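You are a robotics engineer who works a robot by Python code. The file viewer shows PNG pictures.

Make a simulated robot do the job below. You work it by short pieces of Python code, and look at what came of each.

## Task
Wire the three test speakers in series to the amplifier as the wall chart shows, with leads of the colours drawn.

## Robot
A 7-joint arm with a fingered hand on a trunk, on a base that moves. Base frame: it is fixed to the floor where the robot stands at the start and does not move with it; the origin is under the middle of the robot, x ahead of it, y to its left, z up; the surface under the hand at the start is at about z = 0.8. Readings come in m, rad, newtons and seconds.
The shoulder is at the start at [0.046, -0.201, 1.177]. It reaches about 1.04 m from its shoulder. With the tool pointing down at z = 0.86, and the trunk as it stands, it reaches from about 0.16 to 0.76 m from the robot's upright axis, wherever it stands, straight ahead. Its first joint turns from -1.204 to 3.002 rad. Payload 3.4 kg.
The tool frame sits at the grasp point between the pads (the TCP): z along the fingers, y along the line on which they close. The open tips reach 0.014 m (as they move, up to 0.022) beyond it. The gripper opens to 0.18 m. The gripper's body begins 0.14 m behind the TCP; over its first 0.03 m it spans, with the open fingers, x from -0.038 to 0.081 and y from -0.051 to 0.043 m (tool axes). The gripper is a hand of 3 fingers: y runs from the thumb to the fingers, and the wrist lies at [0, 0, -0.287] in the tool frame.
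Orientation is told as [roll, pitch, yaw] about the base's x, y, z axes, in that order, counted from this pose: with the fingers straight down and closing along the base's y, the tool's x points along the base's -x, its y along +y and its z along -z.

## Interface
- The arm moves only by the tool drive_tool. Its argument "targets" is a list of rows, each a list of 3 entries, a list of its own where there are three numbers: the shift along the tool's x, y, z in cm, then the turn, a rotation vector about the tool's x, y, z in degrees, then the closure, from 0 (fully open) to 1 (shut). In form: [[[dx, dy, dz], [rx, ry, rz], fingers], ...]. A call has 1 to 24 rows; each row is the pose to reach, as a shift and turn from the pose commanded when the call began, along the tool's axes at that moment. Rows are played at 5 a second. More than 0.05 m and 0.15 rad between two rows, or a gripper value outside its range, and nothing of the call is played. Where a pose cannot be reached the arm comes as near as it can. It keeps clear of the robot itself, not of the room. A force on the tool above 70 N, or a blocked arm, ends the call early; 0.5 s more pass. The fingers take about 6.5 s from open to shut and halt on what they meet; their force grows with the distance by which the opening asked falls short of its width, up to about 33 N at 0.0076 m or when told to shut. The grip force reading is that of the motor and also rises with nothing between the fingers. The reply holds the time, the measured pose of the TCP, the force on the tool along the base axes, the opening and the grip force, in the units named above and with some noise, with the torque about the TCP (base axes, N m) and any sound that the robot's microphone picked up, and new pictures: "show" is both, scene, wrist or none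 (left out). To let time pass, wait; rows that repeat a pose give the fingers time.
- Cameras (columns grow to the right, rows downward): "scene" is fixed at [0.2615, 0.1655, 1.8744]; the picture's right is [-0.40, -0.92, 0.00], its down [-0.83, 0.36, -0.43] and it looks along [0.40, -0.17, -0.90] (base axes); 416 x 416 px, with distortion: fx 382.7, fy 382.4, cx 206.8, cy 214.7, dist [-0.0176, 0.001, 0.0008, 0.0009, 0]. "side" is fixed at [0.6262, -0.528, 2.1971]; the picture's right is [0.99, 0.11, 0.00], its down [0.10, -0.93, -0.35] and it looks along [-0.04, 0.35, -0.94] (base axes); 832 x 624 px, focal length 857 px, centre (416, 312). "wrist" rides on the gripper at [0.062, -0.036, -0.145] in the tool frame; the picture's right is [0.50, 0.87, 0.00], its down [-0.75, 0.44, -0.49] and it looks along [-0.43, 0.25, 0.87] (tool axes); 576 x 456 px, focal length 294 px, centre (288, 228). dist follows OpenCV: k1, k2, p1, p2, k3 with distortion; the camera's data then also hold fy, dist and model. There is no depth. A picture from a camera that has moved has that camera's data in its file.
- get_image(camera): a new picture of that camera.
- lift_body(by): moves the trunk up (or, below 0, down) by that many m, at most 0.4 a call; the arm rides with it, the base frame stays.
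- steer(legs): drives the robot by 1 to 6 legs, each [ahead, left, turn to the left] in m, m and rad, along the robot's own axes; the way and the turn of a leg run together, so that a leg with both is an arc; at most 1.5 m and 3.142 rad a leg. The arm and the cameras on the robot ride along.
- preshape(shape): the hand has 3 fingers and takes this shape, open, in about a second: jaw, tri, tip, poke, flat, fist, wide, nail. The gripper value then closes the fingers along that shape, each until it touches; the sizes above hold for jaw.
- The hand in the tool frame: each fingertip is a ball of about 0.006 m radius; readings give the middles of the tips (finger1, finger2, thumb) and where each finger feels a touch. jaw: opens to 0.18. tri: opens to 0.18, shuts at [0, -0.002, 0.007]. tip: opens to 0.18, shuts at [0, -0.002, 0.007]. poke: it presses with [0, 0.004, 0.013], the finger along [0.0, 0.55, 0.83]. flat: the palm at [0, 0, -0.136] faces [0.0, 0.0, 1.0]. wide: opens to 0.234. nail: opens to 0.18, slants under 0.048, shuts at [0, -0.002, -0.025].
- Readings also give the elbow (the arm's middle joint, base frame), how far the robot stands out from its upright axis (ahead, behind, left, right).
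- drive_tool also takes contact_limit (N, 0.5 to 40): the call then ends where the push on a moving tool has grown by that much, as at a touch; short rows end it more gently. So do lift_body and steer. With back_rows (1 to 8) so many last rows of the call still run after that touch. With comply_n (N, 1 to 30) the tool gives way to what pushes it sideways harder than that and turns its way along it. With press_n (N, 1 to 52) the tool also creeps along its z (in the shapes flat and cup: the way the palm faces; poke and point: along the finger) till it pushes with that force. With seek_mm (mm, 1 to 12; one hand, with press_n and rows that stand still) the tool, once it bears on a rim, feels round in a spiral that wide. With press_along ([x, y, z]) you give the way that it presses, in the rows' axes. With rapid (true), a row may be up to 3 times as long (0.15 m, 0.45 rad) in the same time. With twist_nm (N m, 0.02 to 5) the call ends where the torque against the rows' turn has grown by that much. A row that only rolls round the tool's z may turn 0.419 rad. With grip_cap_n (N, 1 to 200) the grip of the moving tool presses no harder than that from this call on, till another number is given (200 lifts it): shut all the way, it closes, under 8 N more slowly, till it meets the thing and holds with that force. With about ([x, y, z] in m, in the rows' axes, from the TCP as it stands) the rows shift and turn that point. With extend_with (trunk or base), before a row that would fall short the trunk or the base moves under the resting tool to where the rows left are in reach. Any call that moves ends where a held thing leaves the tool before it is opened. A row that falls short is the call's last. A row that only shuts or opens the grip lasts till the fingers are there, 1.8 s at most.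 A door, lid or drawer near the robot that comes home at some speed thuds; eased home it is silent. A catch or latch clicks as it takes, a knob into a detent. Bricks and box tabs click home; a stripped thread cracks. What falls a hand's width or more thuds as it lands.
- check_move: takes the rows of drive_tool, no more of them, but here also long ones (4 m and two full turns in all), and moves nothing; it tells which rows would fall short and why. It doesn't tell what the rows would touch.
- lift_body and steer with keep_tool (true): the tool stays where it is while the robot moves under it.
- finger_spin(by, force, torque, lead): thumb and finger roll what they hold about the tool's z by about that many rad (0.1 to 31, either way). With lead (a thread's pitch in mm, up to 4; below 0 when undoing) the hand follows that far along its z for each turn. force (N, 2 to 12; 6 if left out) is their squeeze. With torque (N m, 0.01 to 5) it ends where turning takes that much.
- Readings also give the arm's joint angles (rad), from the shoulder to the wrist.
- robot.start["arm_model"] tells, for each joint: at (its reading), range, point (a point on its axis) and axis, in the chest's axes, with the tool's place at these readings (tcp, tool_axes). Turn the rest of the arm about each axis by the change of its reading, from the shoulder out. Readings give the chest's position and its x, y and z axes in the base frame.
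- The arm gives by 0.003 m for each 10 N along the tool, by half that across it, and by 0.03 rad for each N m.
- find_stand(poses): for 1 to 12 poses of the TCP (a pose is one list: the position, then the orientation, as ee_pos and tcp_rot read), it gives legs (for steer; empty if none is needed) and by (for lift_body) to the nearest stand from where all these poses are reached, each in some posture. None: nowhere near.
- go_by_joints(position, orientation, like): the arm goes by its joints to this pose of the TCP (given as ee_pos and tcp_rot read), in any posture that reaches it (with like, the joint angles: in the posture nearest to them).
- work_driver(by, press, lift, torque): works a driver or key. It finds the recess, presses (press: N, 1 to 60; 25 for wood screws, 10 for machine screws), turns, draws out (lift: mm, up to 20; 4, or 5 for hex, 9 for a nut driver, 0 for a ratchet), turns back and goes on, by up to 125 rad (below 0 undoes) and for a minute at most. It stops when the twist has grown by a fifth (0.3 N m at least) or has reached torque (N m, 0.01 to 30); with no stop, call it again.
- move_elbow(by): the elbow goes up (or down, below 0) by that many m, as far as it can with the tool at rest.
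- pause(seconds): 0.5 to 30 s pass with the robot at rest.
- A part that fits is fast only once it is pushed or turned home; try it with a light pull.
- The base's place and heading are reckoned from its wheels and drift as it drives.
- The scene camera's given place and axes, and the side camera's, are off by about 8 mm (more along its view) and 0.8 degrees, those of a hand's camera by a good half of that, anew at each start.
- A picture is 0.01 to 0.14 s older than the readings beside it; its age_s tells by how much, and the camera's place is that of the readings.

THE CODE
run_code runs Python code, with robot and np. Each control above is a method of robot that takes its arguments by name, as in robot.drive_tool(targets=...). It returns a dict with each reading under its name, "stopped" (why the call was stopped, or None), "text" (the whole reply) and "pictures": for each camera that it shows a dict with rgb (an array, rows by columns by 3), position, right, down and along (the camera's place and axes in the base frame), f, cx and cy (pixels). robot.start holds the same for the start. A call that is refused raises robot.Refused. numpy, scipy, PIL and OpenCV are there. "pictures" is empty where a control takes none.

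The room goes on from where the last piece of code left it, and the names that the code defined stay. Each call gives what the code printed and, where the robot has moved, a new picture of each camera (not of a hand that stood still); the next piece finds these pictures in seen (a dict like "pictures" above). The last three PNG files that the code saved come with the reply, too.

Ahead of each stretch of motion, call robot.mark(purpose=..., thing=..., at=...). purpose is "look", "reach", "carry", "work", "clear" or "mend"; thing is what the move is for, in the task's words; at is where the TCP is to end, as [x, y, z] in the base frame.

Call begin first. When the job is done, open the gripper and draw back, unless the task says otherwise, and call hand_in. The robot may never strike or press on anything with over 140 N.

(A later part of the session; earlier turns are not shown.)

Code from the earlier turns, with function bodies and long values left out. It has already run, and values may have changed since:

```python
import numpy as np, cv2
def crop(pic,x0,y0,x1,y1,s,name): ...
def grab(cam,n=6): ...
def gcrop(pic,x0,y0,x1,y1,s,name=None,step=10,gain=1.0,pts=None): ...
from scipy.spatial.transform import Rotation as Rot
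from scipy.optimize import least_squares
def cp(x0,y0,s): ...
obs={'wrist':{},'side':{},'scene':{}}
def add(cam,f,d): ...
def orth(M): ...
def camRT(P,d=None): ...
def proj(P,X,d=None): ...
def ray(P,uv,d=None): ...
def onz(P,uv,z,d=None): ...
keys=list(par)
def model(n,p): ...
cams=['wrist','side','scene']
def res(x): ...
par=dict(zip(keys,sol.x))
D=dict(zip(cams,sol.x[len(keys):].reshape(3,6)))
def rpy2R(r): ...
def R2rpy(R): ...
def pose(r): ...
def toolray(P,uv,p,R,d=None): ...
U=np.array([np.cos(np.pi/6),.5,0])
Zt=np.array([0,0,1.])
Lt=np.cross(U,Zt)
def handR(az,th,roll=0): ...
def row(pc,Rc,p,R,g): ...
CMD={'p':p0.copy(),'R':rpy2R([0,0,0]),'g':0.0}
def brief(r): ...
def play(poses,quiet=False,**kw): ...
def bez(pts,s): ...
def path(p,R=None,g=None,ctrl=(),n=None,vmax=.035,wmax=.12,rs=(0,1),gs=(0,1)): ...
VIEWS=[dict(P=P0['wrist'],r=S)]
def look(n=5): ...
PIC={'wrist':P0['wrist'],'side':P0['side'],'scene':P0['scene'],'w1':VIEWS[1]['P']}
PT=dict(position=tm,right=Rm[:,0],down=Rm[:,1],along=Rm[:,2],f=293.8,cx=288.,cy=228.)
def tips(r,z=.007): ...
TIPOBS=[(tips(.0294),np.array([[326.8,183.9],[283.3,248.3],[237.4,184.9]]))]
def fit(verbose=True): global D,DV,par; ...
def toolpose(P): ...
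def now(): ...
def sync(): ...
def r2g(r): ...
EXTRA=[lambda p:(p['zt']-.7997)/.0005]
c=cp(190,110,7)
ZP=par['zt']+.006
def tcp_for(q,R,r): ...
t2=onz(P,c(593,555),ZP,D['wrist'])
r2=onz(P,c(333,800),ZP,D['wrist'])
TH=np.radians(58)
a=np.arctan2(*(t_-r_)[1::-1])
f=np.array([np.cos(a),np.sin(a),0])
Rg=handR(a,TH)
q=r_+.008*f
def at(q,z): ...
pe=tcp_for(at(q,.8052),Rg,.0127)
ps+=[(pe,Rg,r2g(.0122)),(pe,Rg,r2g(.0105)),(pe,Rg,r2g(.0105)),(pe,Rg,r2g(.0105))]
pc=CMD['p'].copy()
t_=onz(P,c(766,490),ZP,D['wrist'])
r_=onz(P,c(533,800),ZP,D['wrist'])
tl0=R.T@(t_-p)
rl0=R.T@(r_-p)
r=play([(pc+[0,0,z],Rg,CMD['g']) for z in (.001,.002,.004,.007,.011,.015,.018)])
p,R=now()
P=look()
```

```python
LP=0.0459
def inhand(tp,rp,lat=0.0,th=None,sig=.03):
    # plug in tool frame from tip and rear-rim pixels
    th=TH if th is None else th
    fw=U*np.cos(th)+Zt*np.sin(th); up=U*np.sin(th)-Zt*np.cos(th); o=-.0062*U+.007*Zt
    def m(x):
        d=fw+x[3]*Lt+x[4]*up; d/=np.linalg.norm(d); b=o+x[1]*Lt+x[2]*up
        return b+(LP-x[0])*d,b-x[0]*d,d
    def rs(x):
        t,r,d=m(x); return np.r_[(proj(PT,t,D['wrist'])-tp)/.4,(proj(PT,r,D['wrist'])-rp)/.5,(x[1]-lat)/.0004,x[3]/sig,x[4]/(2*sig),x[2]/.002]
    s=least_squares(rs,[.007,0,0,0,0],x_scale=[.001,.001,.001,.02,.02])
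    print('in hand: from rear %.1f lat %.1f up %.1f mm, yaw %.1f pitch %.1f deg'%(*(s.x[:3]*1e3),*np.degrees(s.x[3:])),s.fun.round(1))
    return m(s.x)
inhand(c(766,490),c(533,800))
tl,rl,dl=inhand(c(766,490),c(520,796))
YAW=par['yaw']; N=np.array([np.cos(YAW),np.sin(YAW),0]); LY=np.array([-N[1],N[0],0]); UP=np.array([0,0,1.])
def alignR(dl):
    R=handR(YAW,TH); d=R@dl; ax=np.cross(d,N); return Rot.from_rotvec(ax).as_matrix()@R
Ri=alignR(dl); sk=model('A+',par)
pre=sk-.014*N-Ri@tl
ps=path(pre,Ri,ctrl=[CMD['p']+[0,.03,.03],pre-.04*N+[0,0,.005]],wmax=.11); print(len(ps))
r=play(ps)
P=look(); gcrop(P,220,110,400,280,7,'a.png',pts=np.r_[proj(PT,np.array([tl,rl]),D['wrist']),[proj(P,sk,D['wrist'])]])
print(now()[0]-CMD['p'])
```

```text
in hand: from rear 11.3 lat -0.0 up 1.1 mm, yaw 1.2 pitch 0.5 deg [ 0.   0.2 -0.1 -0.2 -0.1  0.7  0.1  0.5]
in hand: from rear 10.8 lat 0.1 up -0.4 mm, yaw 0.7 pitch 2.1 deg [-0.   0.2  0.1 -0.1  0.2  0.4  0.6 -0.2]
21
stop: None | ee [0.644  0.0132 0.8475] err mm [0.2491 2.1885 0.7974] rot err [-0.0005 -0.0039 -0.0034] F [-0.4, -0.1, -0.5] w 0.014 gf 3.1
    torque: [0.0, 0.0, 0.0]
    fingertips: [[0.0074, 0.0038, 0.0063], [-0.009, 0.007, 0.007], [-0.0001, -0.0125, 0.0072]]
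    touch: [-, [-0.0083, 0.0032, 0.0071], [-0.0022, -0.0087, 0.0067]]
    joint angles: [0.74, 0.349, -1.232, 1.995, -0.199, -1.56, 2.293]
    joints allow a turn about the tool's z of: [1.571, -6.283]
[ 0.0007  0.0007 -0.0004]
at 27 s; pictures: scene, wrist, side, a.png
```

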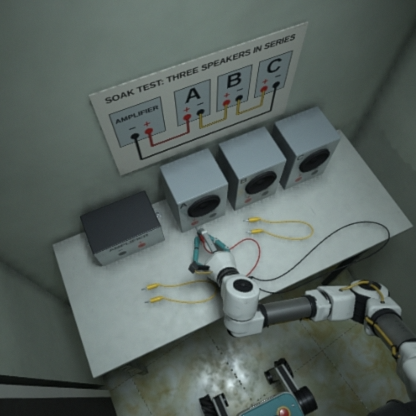

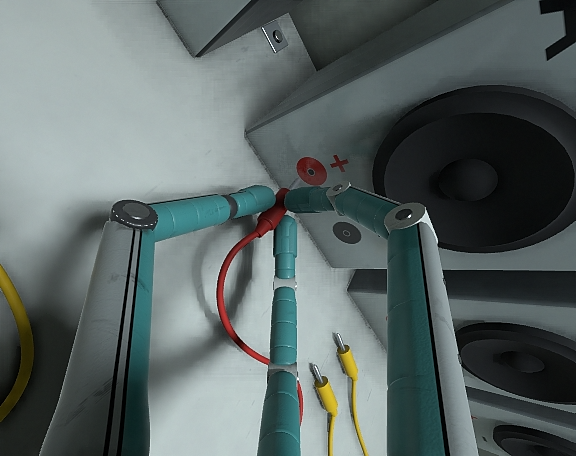

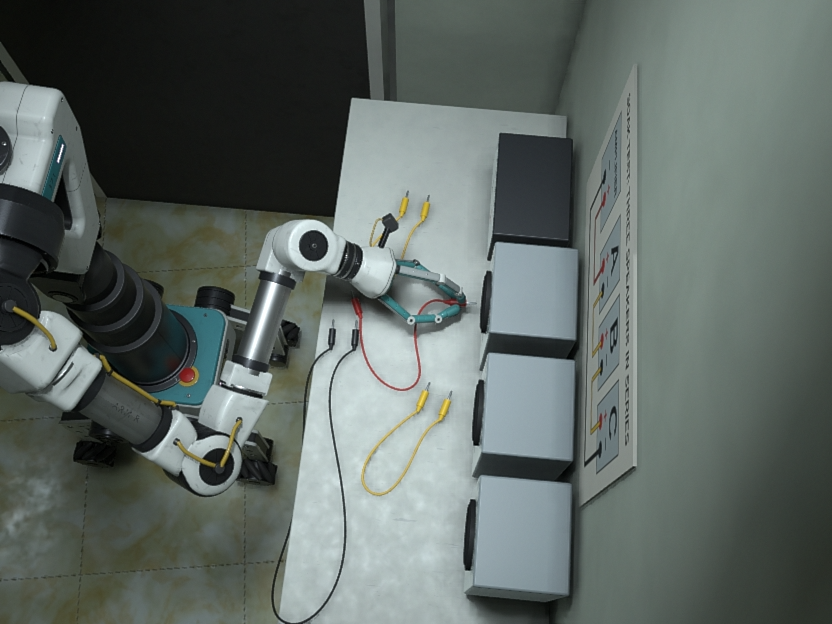

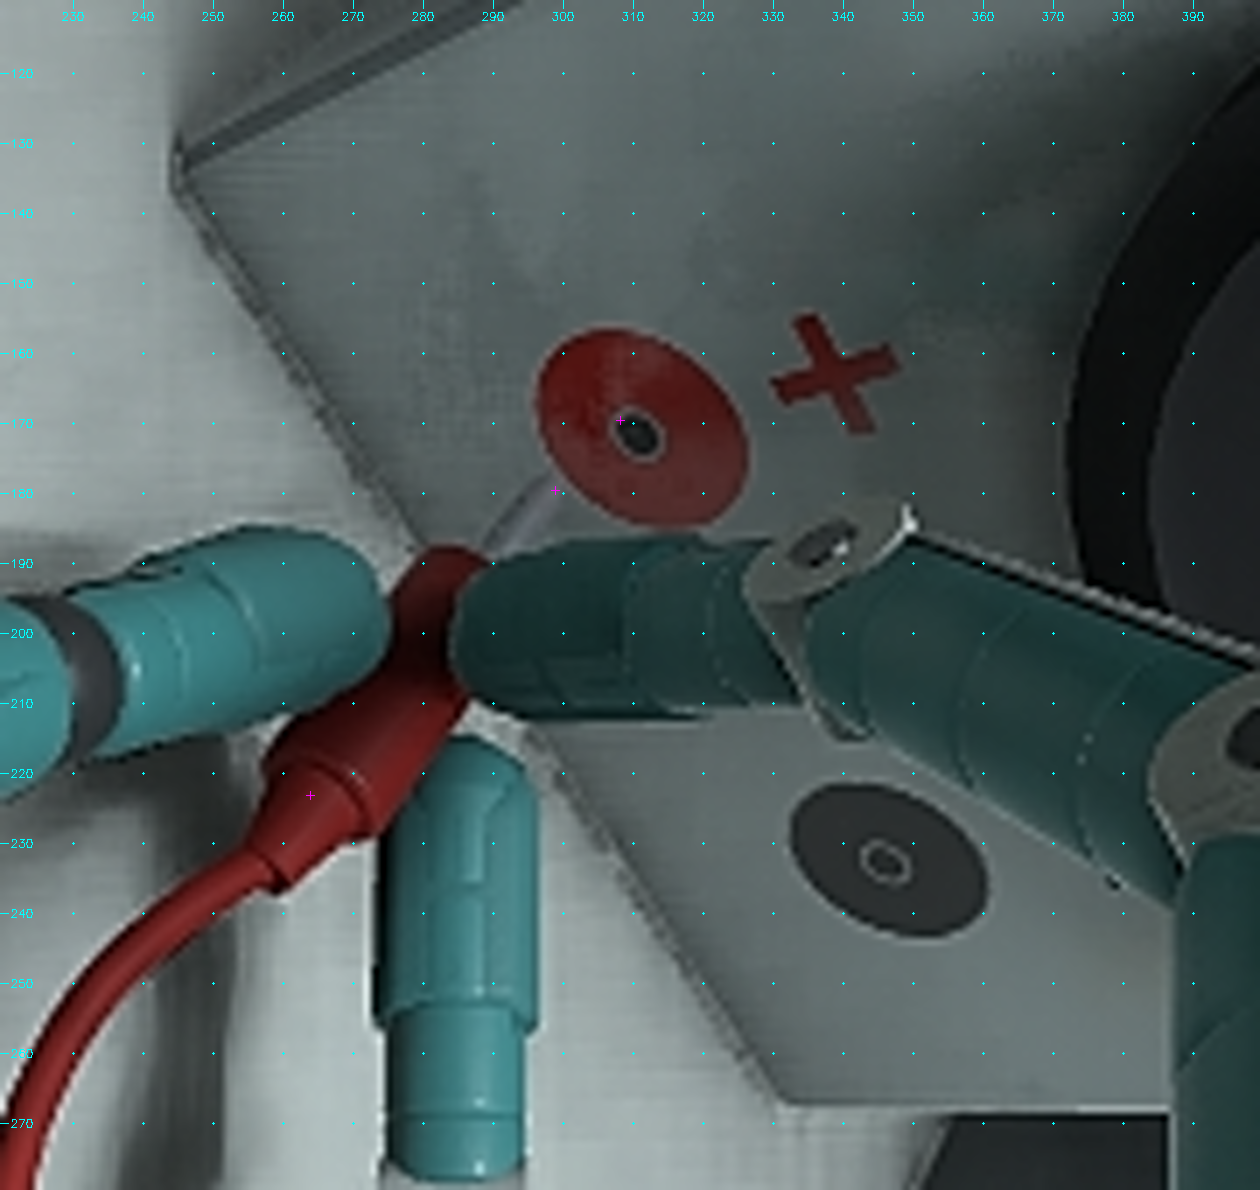

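```python
c2=cp(220,110,7)
obs['w4']={}; PIC['w4']=VIEWS[-1]['P']
add('w4',c2,{'A+':(637,434),'A-':(884,862),'A_bfl':(166,176),'A_bfr':(783,1105)})
import inspect
def fit(verbose=True):
    global par,D,DV
    ws=[c for c in PIC if c[0]=='w']
    def res(x,show=False):
        p=dict(zip(keys,x)); Ds=x[len(keys):].reshape(-1,6); D=dict(zip(cams,Ds[:3])); DV=dict(zip(ws,Ds[3:])); r=[]
        for c in PIC:
            d=D['wrist']+DV[c] if c[0]=='w' else D[c]
            ns=list(obs[c]); X=np.array([model(n,p) for n in ns])
            e=proj(PIC[c],X,d)-np.array([obs[c][n] for n in ns])
            w=np.array([1.0 if n[1]=='_' else (.25 if n[1] in '+-' else .6) for n in ns])
            r+=list((e/w[:,None]).ravel())
            if show: print(c,'rms',np.sqrt((e**2).mean()).round(2),{n:x.round(1).tolist() for n,x in zip(ns,e) if abs(x).max()>1.3})
        for c in cams:
            k=.55 if c=='wrist' else 1; d=D[c]
            r+=list(d[:3]/(k*np.array([.006,.006,.014])))+list(d[3:]/(k*.012))
        for c in ws: r+=list(DV[c][:3]/.001)+list(DV[c][3:]/.002)
        for X,uv in TIPOBS:
            e=proj(PT,X,D['wrist'])-uv; r+=list(e.ravel()/1.0)
            if show: print('tips',e.ravel())
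        r+=[p[b+'a']/.002 for b in 'MABC']+[f(p) for f in EXTRA]
        return np.array(r)
    sol=least_squares(res,np.r_[[par[k] for k in keys],np.zeros(18+6*len(ws))],loss='soft_l1',x_scale=.01)
    par=dict(zip(keys,map(float,sol.x))); Ds=sol.x[len(keys):].reshape(-1,6); D=dict(zip(cams,Ds[:3])); DV=dict(zip(ws,Ds[3:]))
    sd=np.sqrt(np.diag(np.linalg.inv(sol.jac.T@sol.jac)))
    if verbose:
        res(sol.x,True)
        print(' '.join(f'{k}={par[k]:.4f}({s*1e3:.1f})' for k,s in zip(keys[:14],sd))); print(D['wrist'],sd[len(keys):len(keys)+6],DV[ws[-1]])
        for n in ['M-','M+','A+','A-','B+','B-','C+','C-']: print(n,model(n,par))
fit()
def zoom(P,x0=250,y0=150,x1=335,y1=240,s=14,name='a.png',pts=None):
    a=P['rgb'].astype(float); sub=a[y0:y1,x0:x1]; lo,hi=np.percentile(sub,1),np.percentile(sub,90)
    b=np.clip((a-lo)/(hi-lo)*255,0,255).astype(np.uint8)
    return gcrop(b,x0,y0,x1,y1,s,name,step=5,pts=pts)
zoom(P)
Ps=grab('side'); gcrop(Ps,420,270,500,340,12,'b.png',step=5)
```

```text
wrist rms 0.36 {}
side rms 0.37 {}
scene rms 0.42 {'M_bfl': [1.9, 0.4], 'A_tfr': [0.5, 1.4]}
w1 rms 0.29 {}
w2 rms 0.26 {}
w3 rms 0.09 {}
w4 rms 0.55 {'A_bfr': [0.1, 1.5]}
tips [-1.3828  0.5628  0.0923 -1.2654  1.9781  0.0111]
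zt=0.7996(0.5) yaw=0.0185(4.7) Mw=0.1955(1.6) Md=0.1268(1.3) Mh=0.1073(1.1) Sw=0.1472(0.9) Sd=0.1279(1.0) Sh=0.1967(1.3) Ms=0.0301(0.3) Ss=0.0300(0.2) Mz=0.0383(0.7) Sz=0.0380(0.5) pin=0.0173(0.3) body=0.0285(0.3)
[ 0.0041 -0.0003 -0.0136 -0.0008 -0.0067  0.0042] [0.0007 0.0006 0.0019 0.0024 0.0022 0.0036] [-0.0006 -0.0002 -0.0008 -0.0002 -0.0001 -0.0002]
M- [0.6913 0.2406 0.8379]
M+ [0.6924 0.1803 0.8379]
A+ [0.6949 0.0108 0.8377]
A- [ 0.696  -0.0492  0.8377]
B+ [ 0.6976 -0.1693  0.8377]
B- [ 0.6987 -0.2293  0.8377]
C+ [ 0.7003 -0.3486  0.8377]
C- [ 0.7014 -0.4087  0.8377]
at 27 s; pictures: a.png, b.png
```

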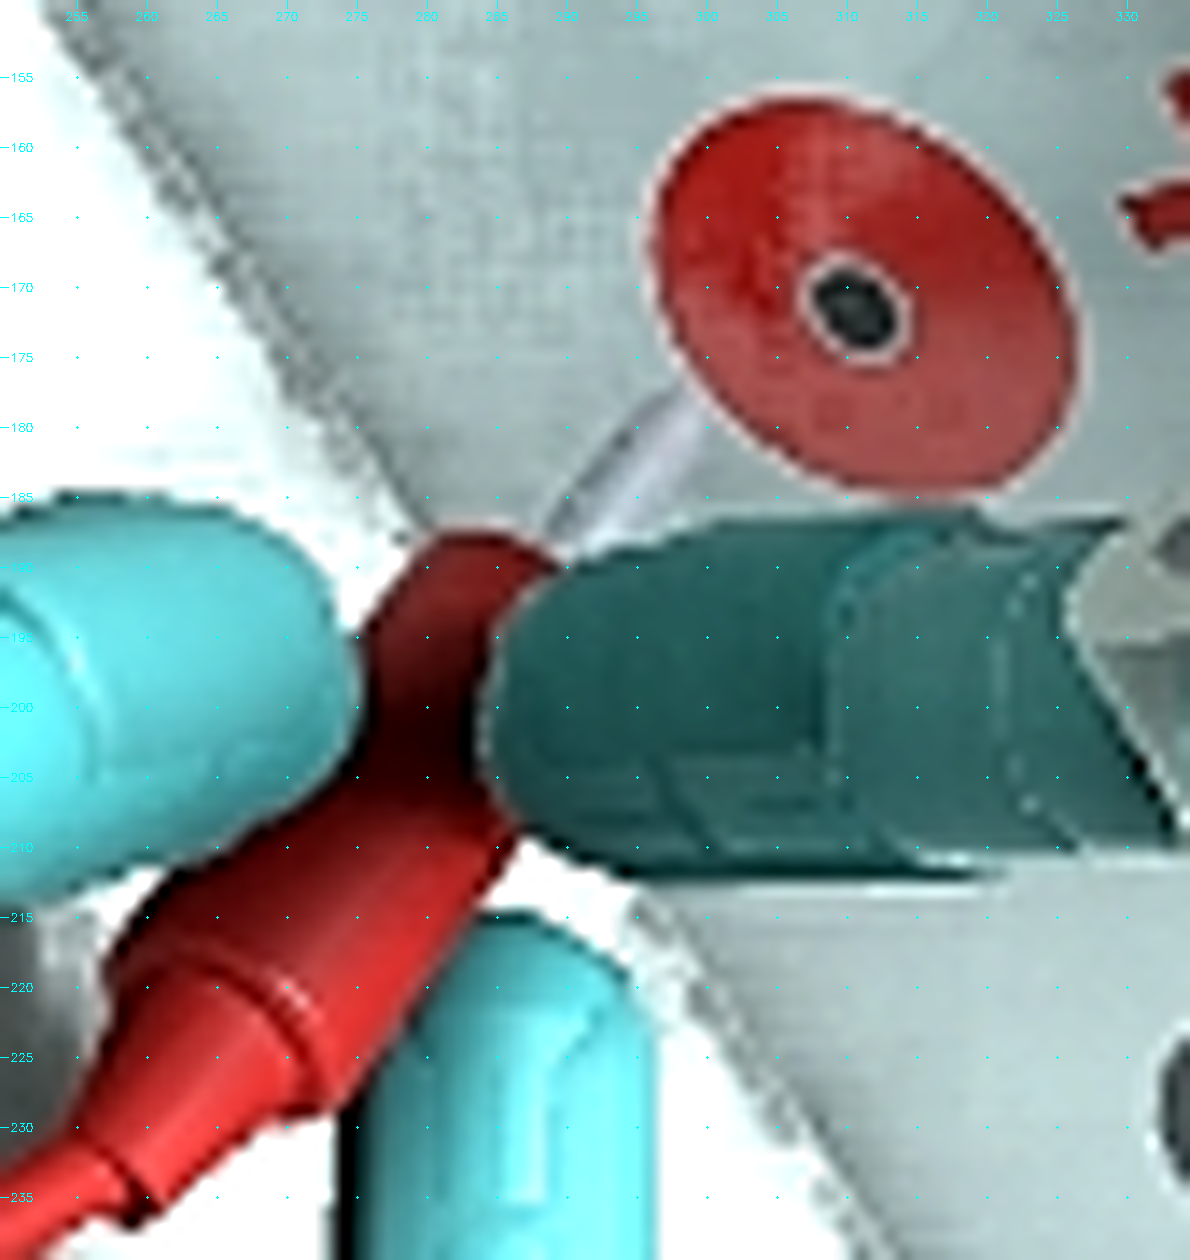

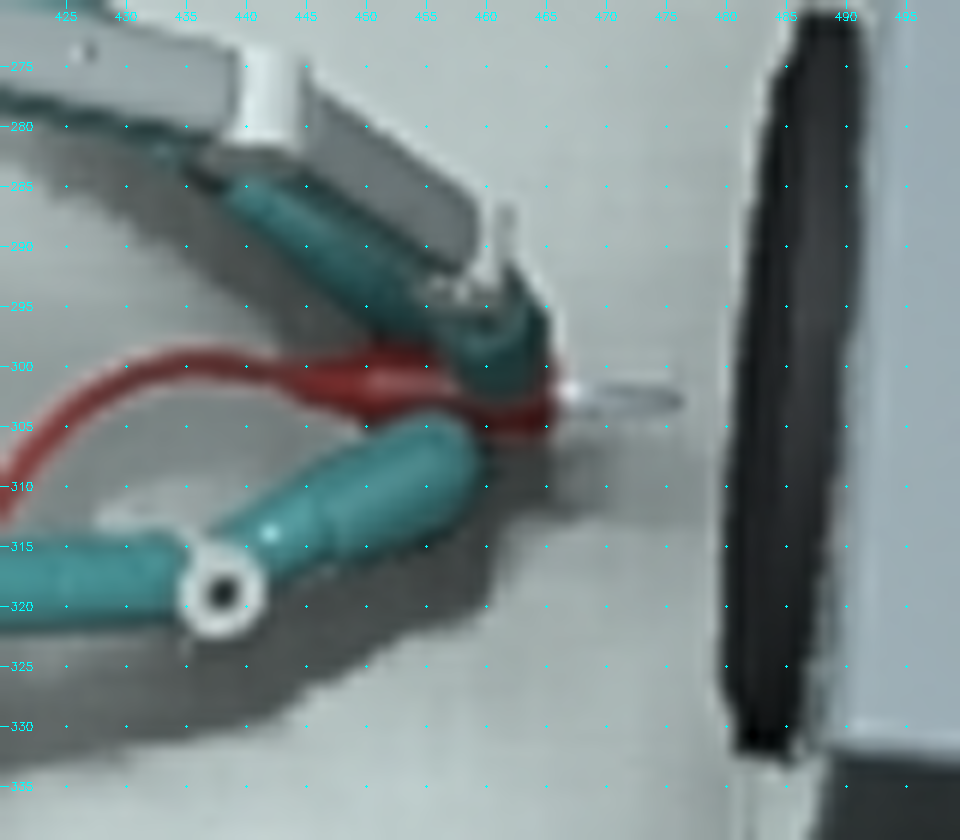

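```python
cz=cp(250,150,14)
tl,rl,dl=inhand(cz(698,392),cz(219,1040))
def truepose(P,dv):
    # tool pose of a picture after the fit's correction
    Rc,tc=camRT(P,D['wrist']+dv); Rm2,tm2=camRT(PT,D['wrist']); R=Rc@Rm2.T; return tc-R@tm2,R
p,R=truepose(P,DV['w4']); sk=model('A+',par)
print('tool - cmd',p-CMD['p'],Rot.from_matrix(R@CMD['R'].T).as_rotvec())
tipw=p+R@tl; print('hole - tip (n, left, up) mm',np.array([N,LY,UP])@(sk-tipw)*1e3,'dir',np.degrees(np.array([LY,UP])@(R@dl)))
print(proj(Ps,tipw,D['side']),proj(Ps,p+R@(rl-.009*dl),D['side']),proj(Ps,sk,D['side']))
```

```text
in hand: from rear 10.9 lat 0.1 up 0.1 mm, yaw 3.0 pitch 2.9 deg [ 0.   0.5  0.1 -0.4  0.3  1.7  0.8  0. ]
tool - cmd [ 0.      0.0015 -0.0003] [-0.0009 -0.0031 -0.0019]
hole - tip (n, left, up) mm [13.7817 -3.9648 -0.3819] dir [2.1734 0.9753]
[476.5689 301.9953] [444.1578 300.5243] [484.5288 304.9582]
at 27 s; pictures: none, as the robot has not moved
```

```python
def aim(p,R,tl,dl,sk,gain=.75):
    # command pose that puts the pin tip in the mouth of the hole, pin along the normal
    dR=Rot.from_rotvec(gain*np.cross(R@dl,N)).as_matrix()
    pn=sk-dR@R@tl
    return CMD['p']+(pn-p),dR@CMD['R']
pm,Ri=aim(p,R,tl,dl,sk)
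ps=path(pm-.002*N,Ri,ctrl=[pm-.010*N],vmax=.004)
r=play(ps,contact_limit=2)
P=look(); zoom(P,pts=proj(PT,np.array([tl,rl,tl+.002*dl]),D['wrist']))
```

```text
stop: None | ee [0.6571 0.0087 0.8478] err mm [1.4309 0.3771 1.0034] rot err [-0.0035 -0.0027 -0.0021] F [-0.5, 0.1, -0.3] w 0.014 gf 3.3
    torque: [0.05, 0.04, 0.01]
    fingertips: [[0.0074, 0.0038, 0.0063], [-0.0105, 0.0074, 0.0066], [-0.0001, -0.0125, 0.0072]]
    touch: [-, [-0.009, 0.0021, 0.0072], [-0.0027, -0.0078, 0.0068]]
    joint angles: [0.754, 0.326, -1.21, 1.957, -0.178, -1.569, 2.286]
    joints allow a turn about the tool's z of: [1.571, -6.283]
at 28 s; pictures: scene, wrist, side, a.png
```

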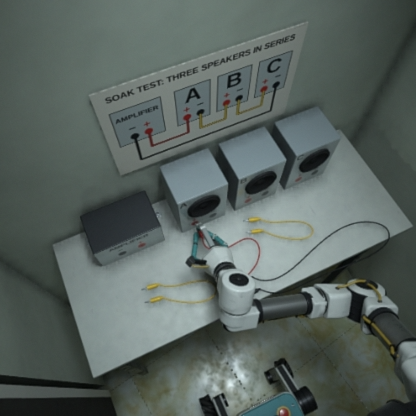

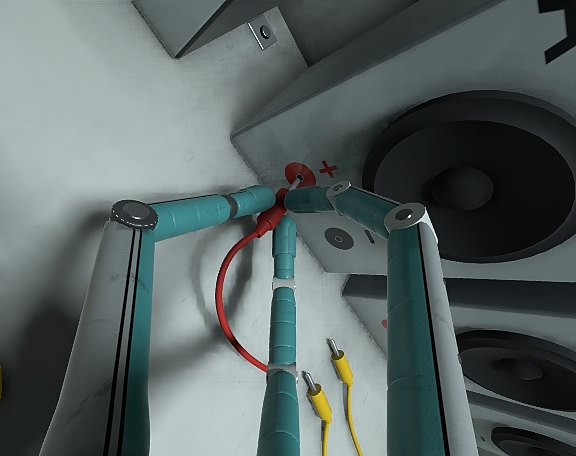

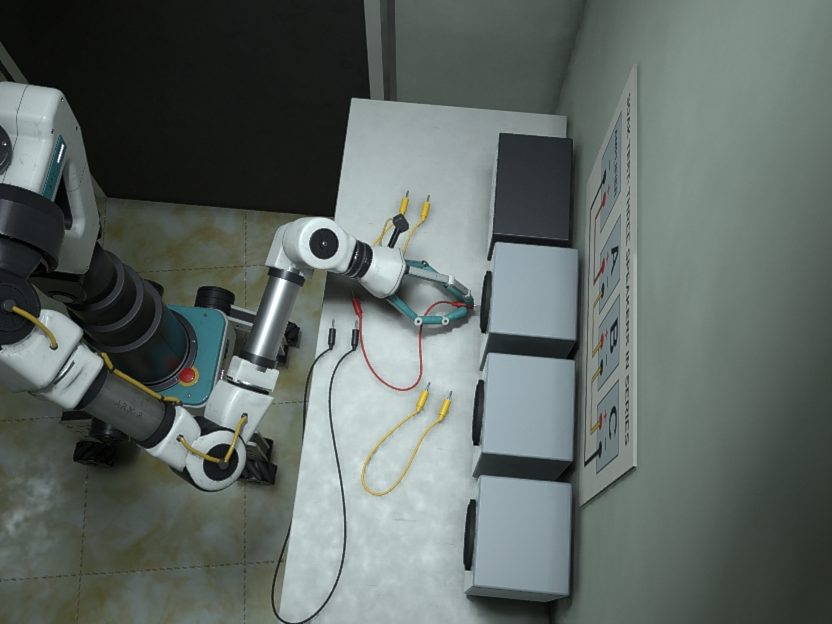

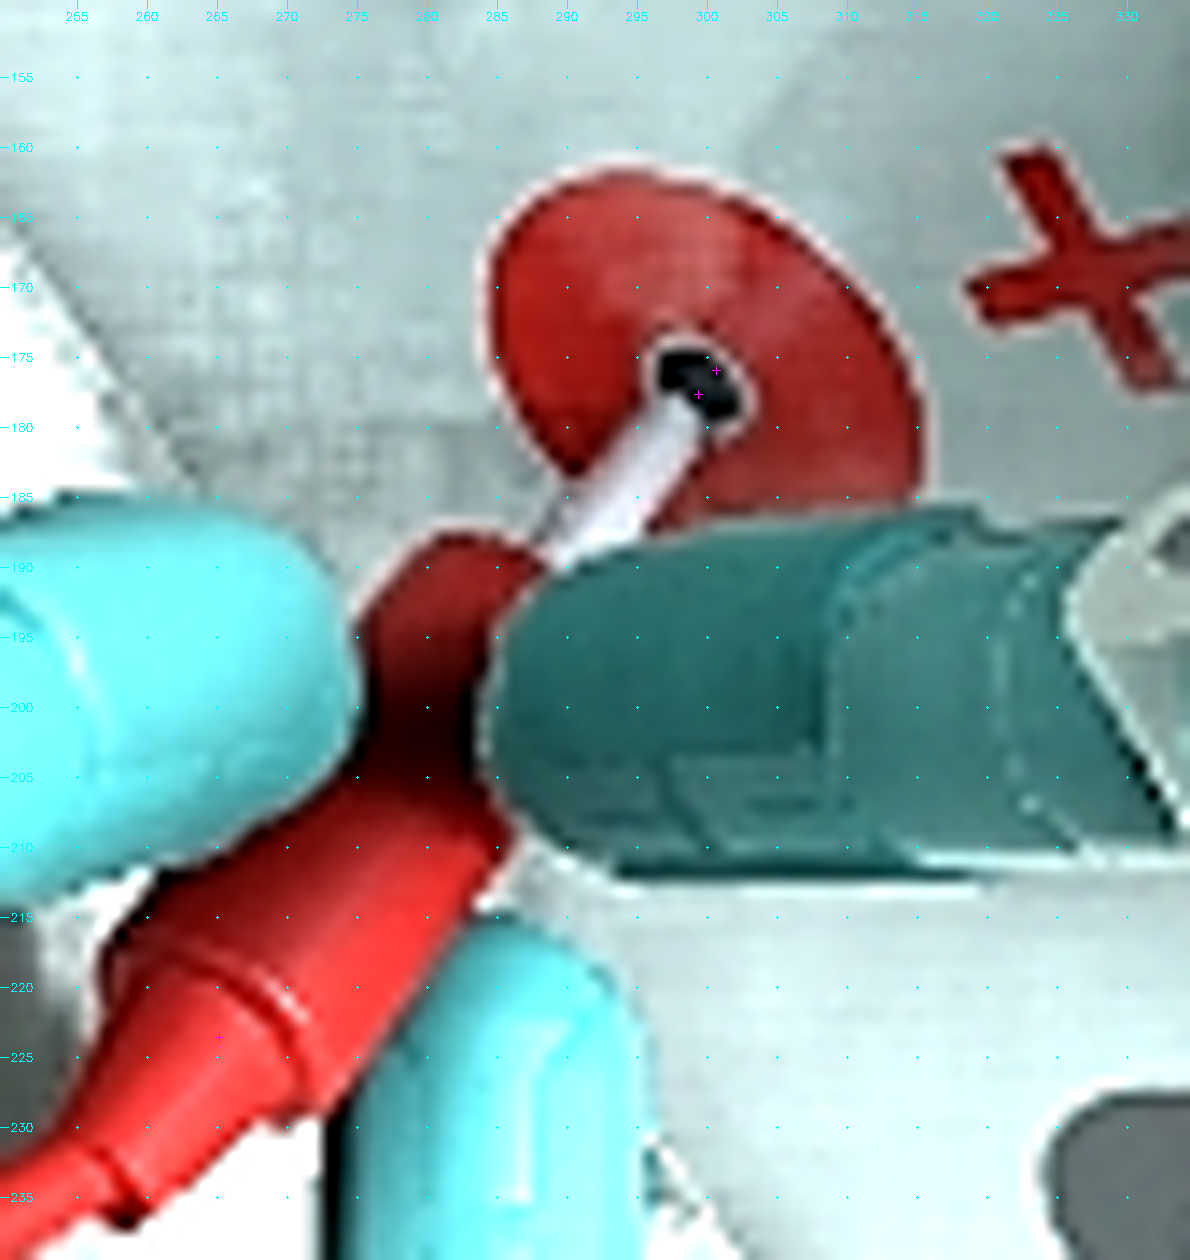

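```python
robot.mark(purpose='work',thing='red plug into speaker A +',at=(pm+.017*N).tolist())
ps=[(pm+s*N,Ri,CMD['g']) for s in np.arange(-.001,.0101,.001)]
r=play(ps,contact_limit=2.5)
print('depth',(pose(r)[0]-pm)@N,(now()[0]-pm)@N)
P=look(); zoom(P,pts=proj(PT,np.array([tl,rl]),D['wrist']))
```

```text
stop: stopped in row 9: the force on the tool changed by as much as was asked; the commanded pose now lies on the row's line, as far along as the tool got | ee [0.663 0.009 0.848] err mm [-4.6672  0.4594  1.2034] rot err [-0.0017 -0.0024 -0.0027] F [-0.2, 0.3, -0.4] w 0.0138 gf 2.7
    torque: [0.03, 0.0, 0.02]
    fingertips: [[0.0074, 0.0038, 0.0063], [-0.0099, 0.0063, 0.0069], [-0.0001, -0.0125, 0.0072]]
    touch: [-, [-0.009, 0.0022, 0.007], [-0.0013, -0.0094, 0.007]]
    joint angles: [0.759, 0.323, -1.203, 1.941, -0.171, -1.557, 2.279]
    joints allow a turn about the tool's z of: [1.571, -6.283]
    stopped in row 9: the force on the tool changed by as much as was asked; the commanded pose now lies on the row's line, as far along as the tool got
depth 0.005341947386639018 0.005817382217691105
at 30 s; pictures: scene, wrist, side, a.png
```

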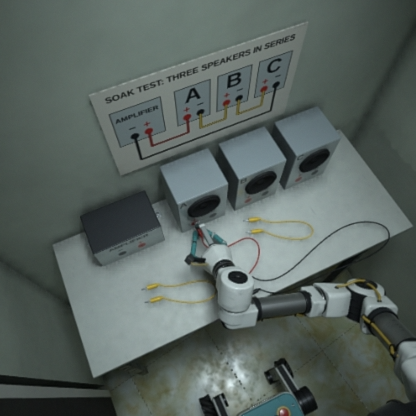

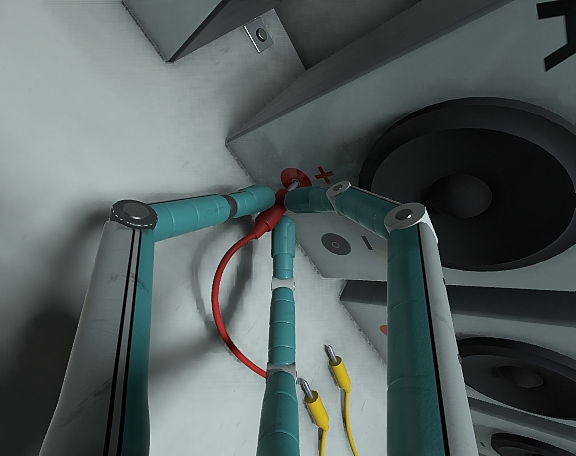

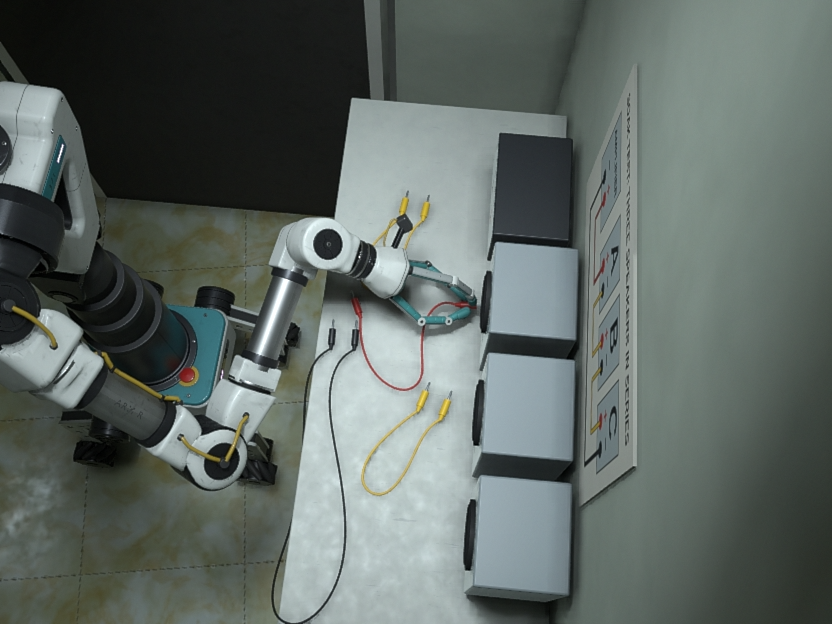

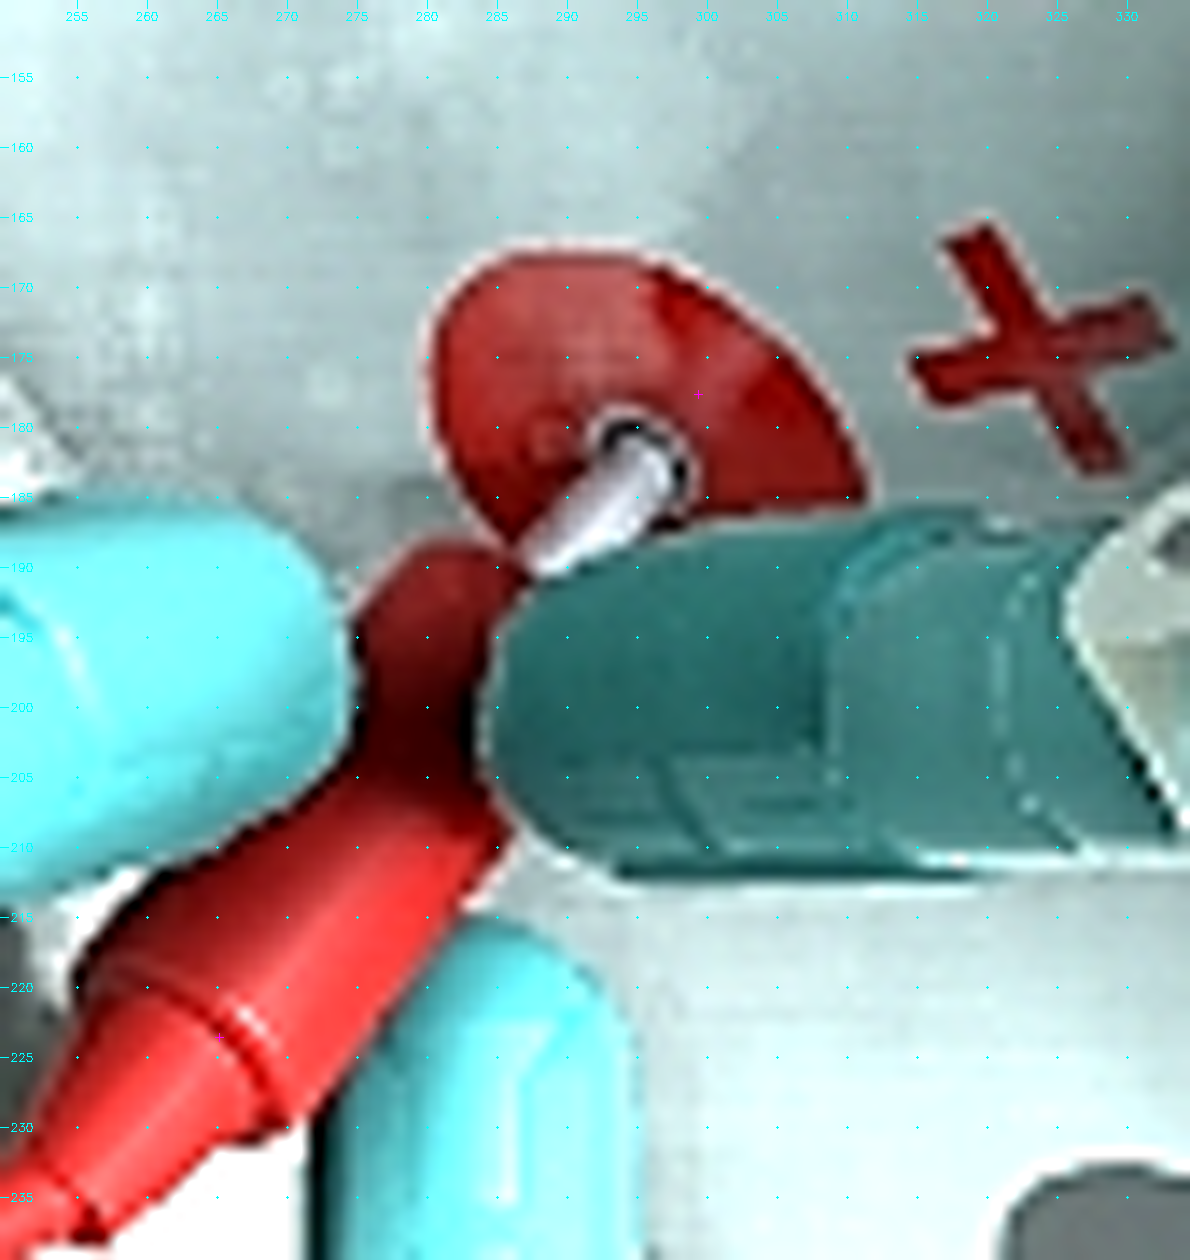

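```python
CMD['p']=pm+.0053*N
inhand(cz(672,420),cz(185,1063))
r=play([(CMD['p'],Ri,CMD['g'])]*2,grip_cap_n=7)
P=look(); zoom(P,pts=proj(PT,np.array([tl,rl]),D['wrist']))
```

```text
in hand: from rear 12.4 lat 0.2 up -0.8 mm, yaw 2.4 pitch 2.7 deg [ 0.   0.4  0.2 -0.3  0.4  1.4  0.8 -0.4]
stop: None | ee [0.6629 0.009  0.8478] err mm [-0.0679  0.5446  1.0034] rot err [-0.0017 -0.0024 -0.0027] F [0.7, 0.5, -0.5] w 0.0138 gf 3.3
    mean force: [-0.24, -0.04, 0.13]
    torque: [-0.01, 0.0, 0.02]
    fingertips: [[0.0074, 0.0038, 0.0063], [-0.0099, 0.0055, 0.0063], [-0.0001, -0.0125, 0.0072]]
    touch: [-, [-0.0095, 0.0018, 0.0074], [-0.0021, -0.0082, 0.0073]]
    joint angles: [0.757, 0.323, -1.203, 1.941, -0.171, -1.557, 2.279]
    joints allow a turn about the tool's z of: [1.571, -6.283]
at 31 s; pictures: scene, wrist, side, a.png
```

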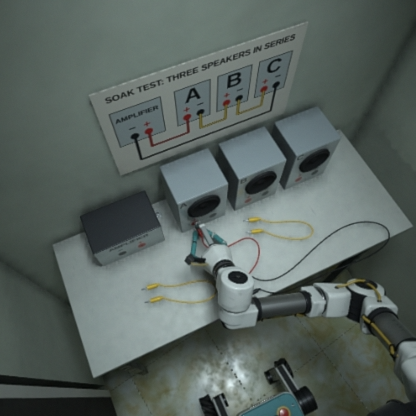

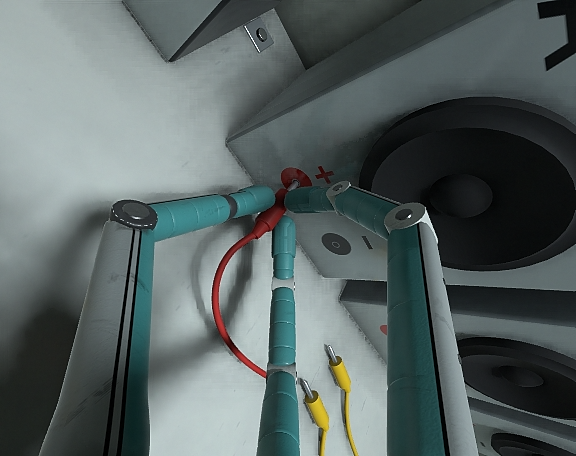

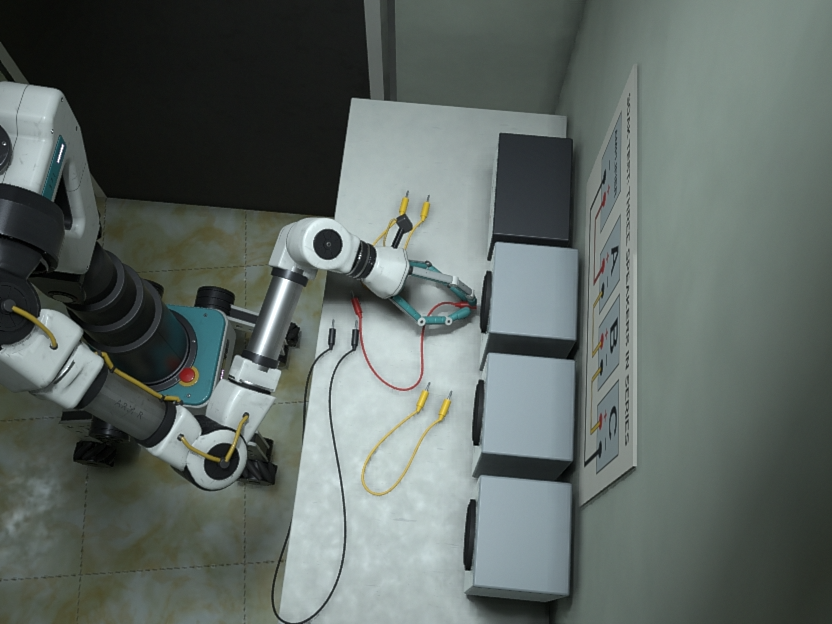

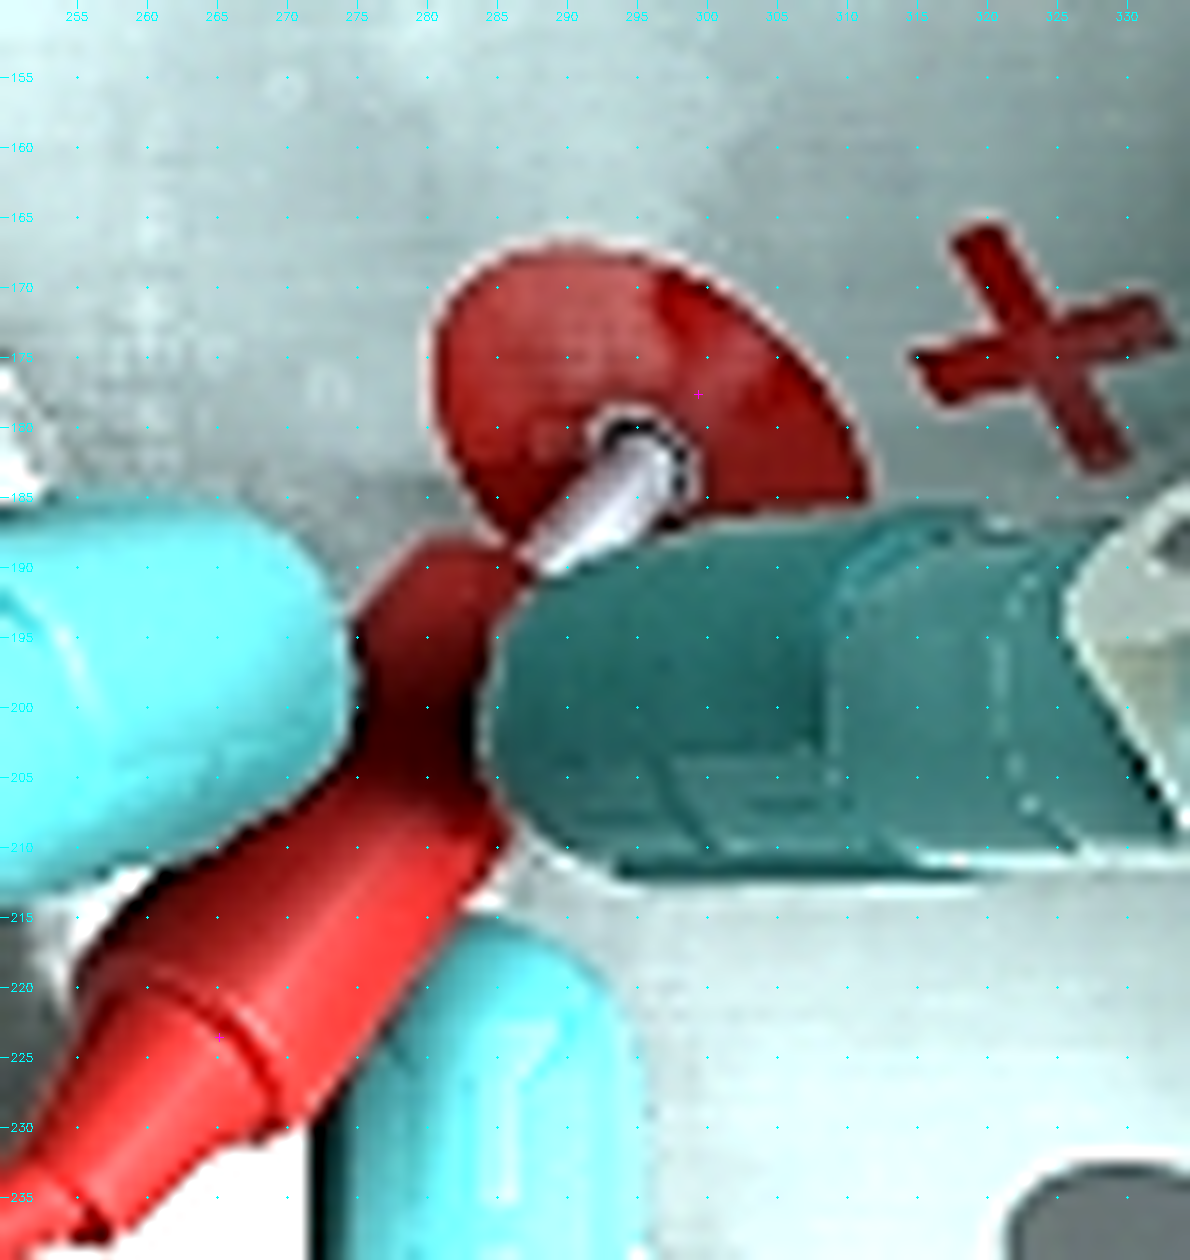

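```python
r=play([(CMD['p'],Ri,1.0)],grip_cap_n=7)
P=look(); zoom(P,pts=proj(PT,np.array([tl,rl]),D['wrist']))
```

```text
stop: None | ee [0.6629 0.0089 0.8477] err mm [-0.0679  0.4446  0.9034] rot err [-0.0017 -0.0024 -0.0027] F [-0.8, -0.8, 0.1] w 0.0138 gf 2.5
    mean force: [-0.09, -0.19, 0.15]
    torque: [-0.02, 0.03, 0.0]
    fingertips: [[0.0074, 0.0038, 0.0063], [-0.0099, 0.0055, 0.0063], [-0.0001, -0.0125, 0.0072]]
    touch: [-, [-0.0093, 0.0024, 0.0068], [-0.0022, -0.0081, 0.0069]]
    joint angles: [0.757, 0.323, -1.203, 1.941, -0.171, -1.557, 2.279]
    joints allow a turn about the tool's z of: [1.571, -6.283]
at 31 s; pictures: scene, wrist, side, a.png
```

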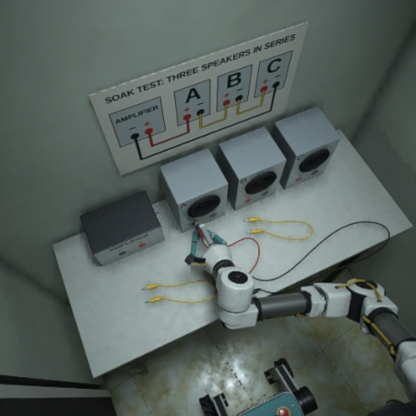

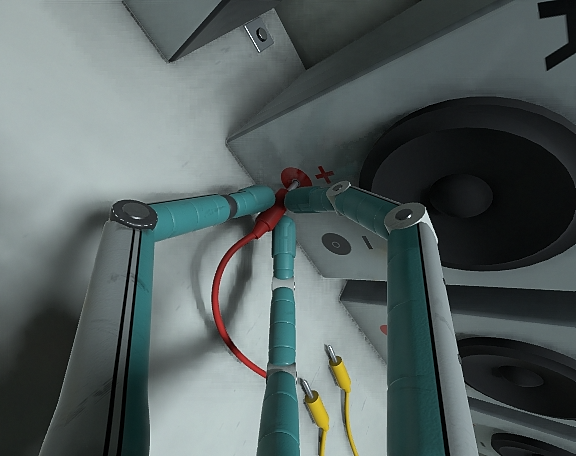

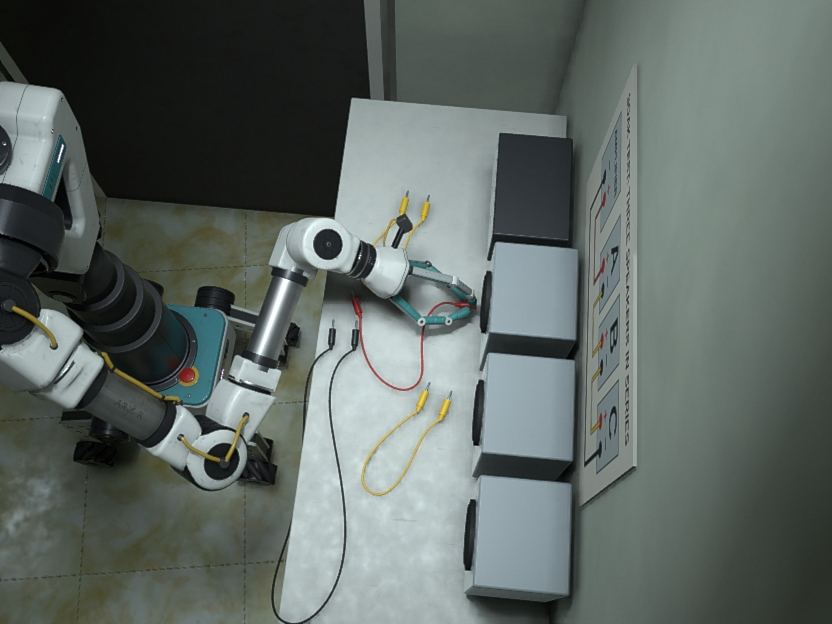

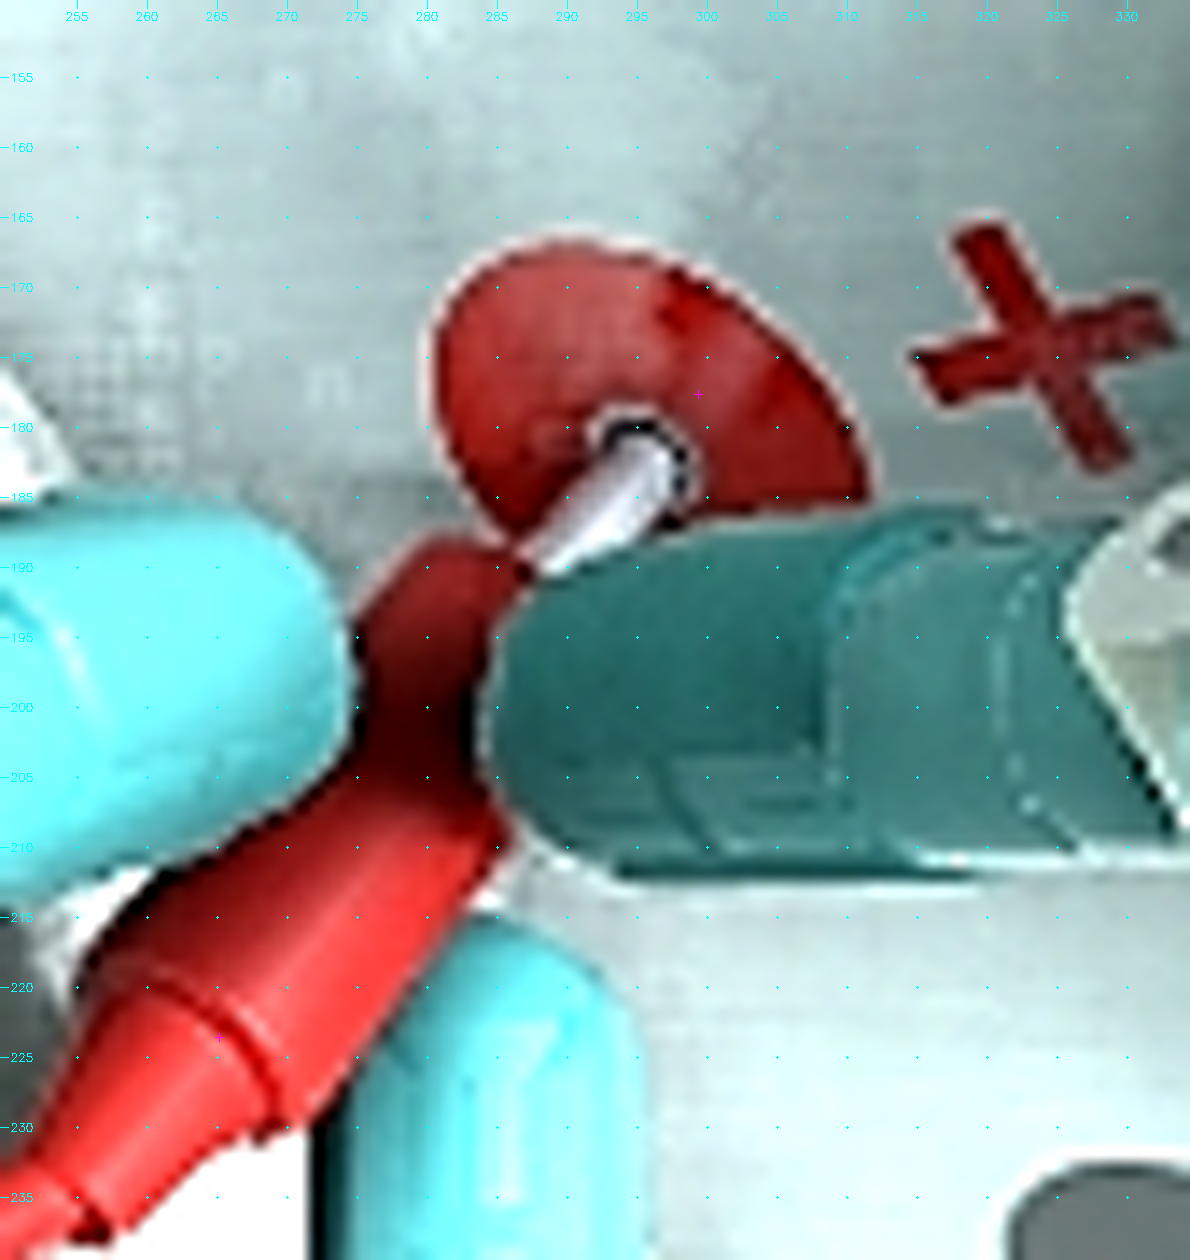

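```python
r=play([(CMD['p'],Ri,1.0)]*4,grip_cap_n=9)
print(r['clock'])
```

```text
stop: None | ee [0.6627 0.009  0.8478] err mm [-0.2679  0.5446  1.0034] rot err [-0.0017 -0.0024 -0.0027] F [-0.8, -0.4, 0.4] w 0.0122 gf 3.5
    mean force: [-0.63, 0.39, 0.04]
    torque: [0.03, 0.01, 0.03]
    fingertips: [[0.0047, 0.0031, 0.0046], [-0.0102, 0.0072, 0.0062], [-0.0001, -0.0125, 0.0072]]
    touch: [-, [-0.0077, 0.002, 0.0065], [-0.0017, -0.0085, 0.0061]]
    joint angles: [0.757, 0.323, -1.203, 1.941, -0.171, -1.559, 2.279]
    joints allow a turn about the tool's z of: [1.571, -6.283]
32.1
at 32 s; pictures: scene, wrist, side
```

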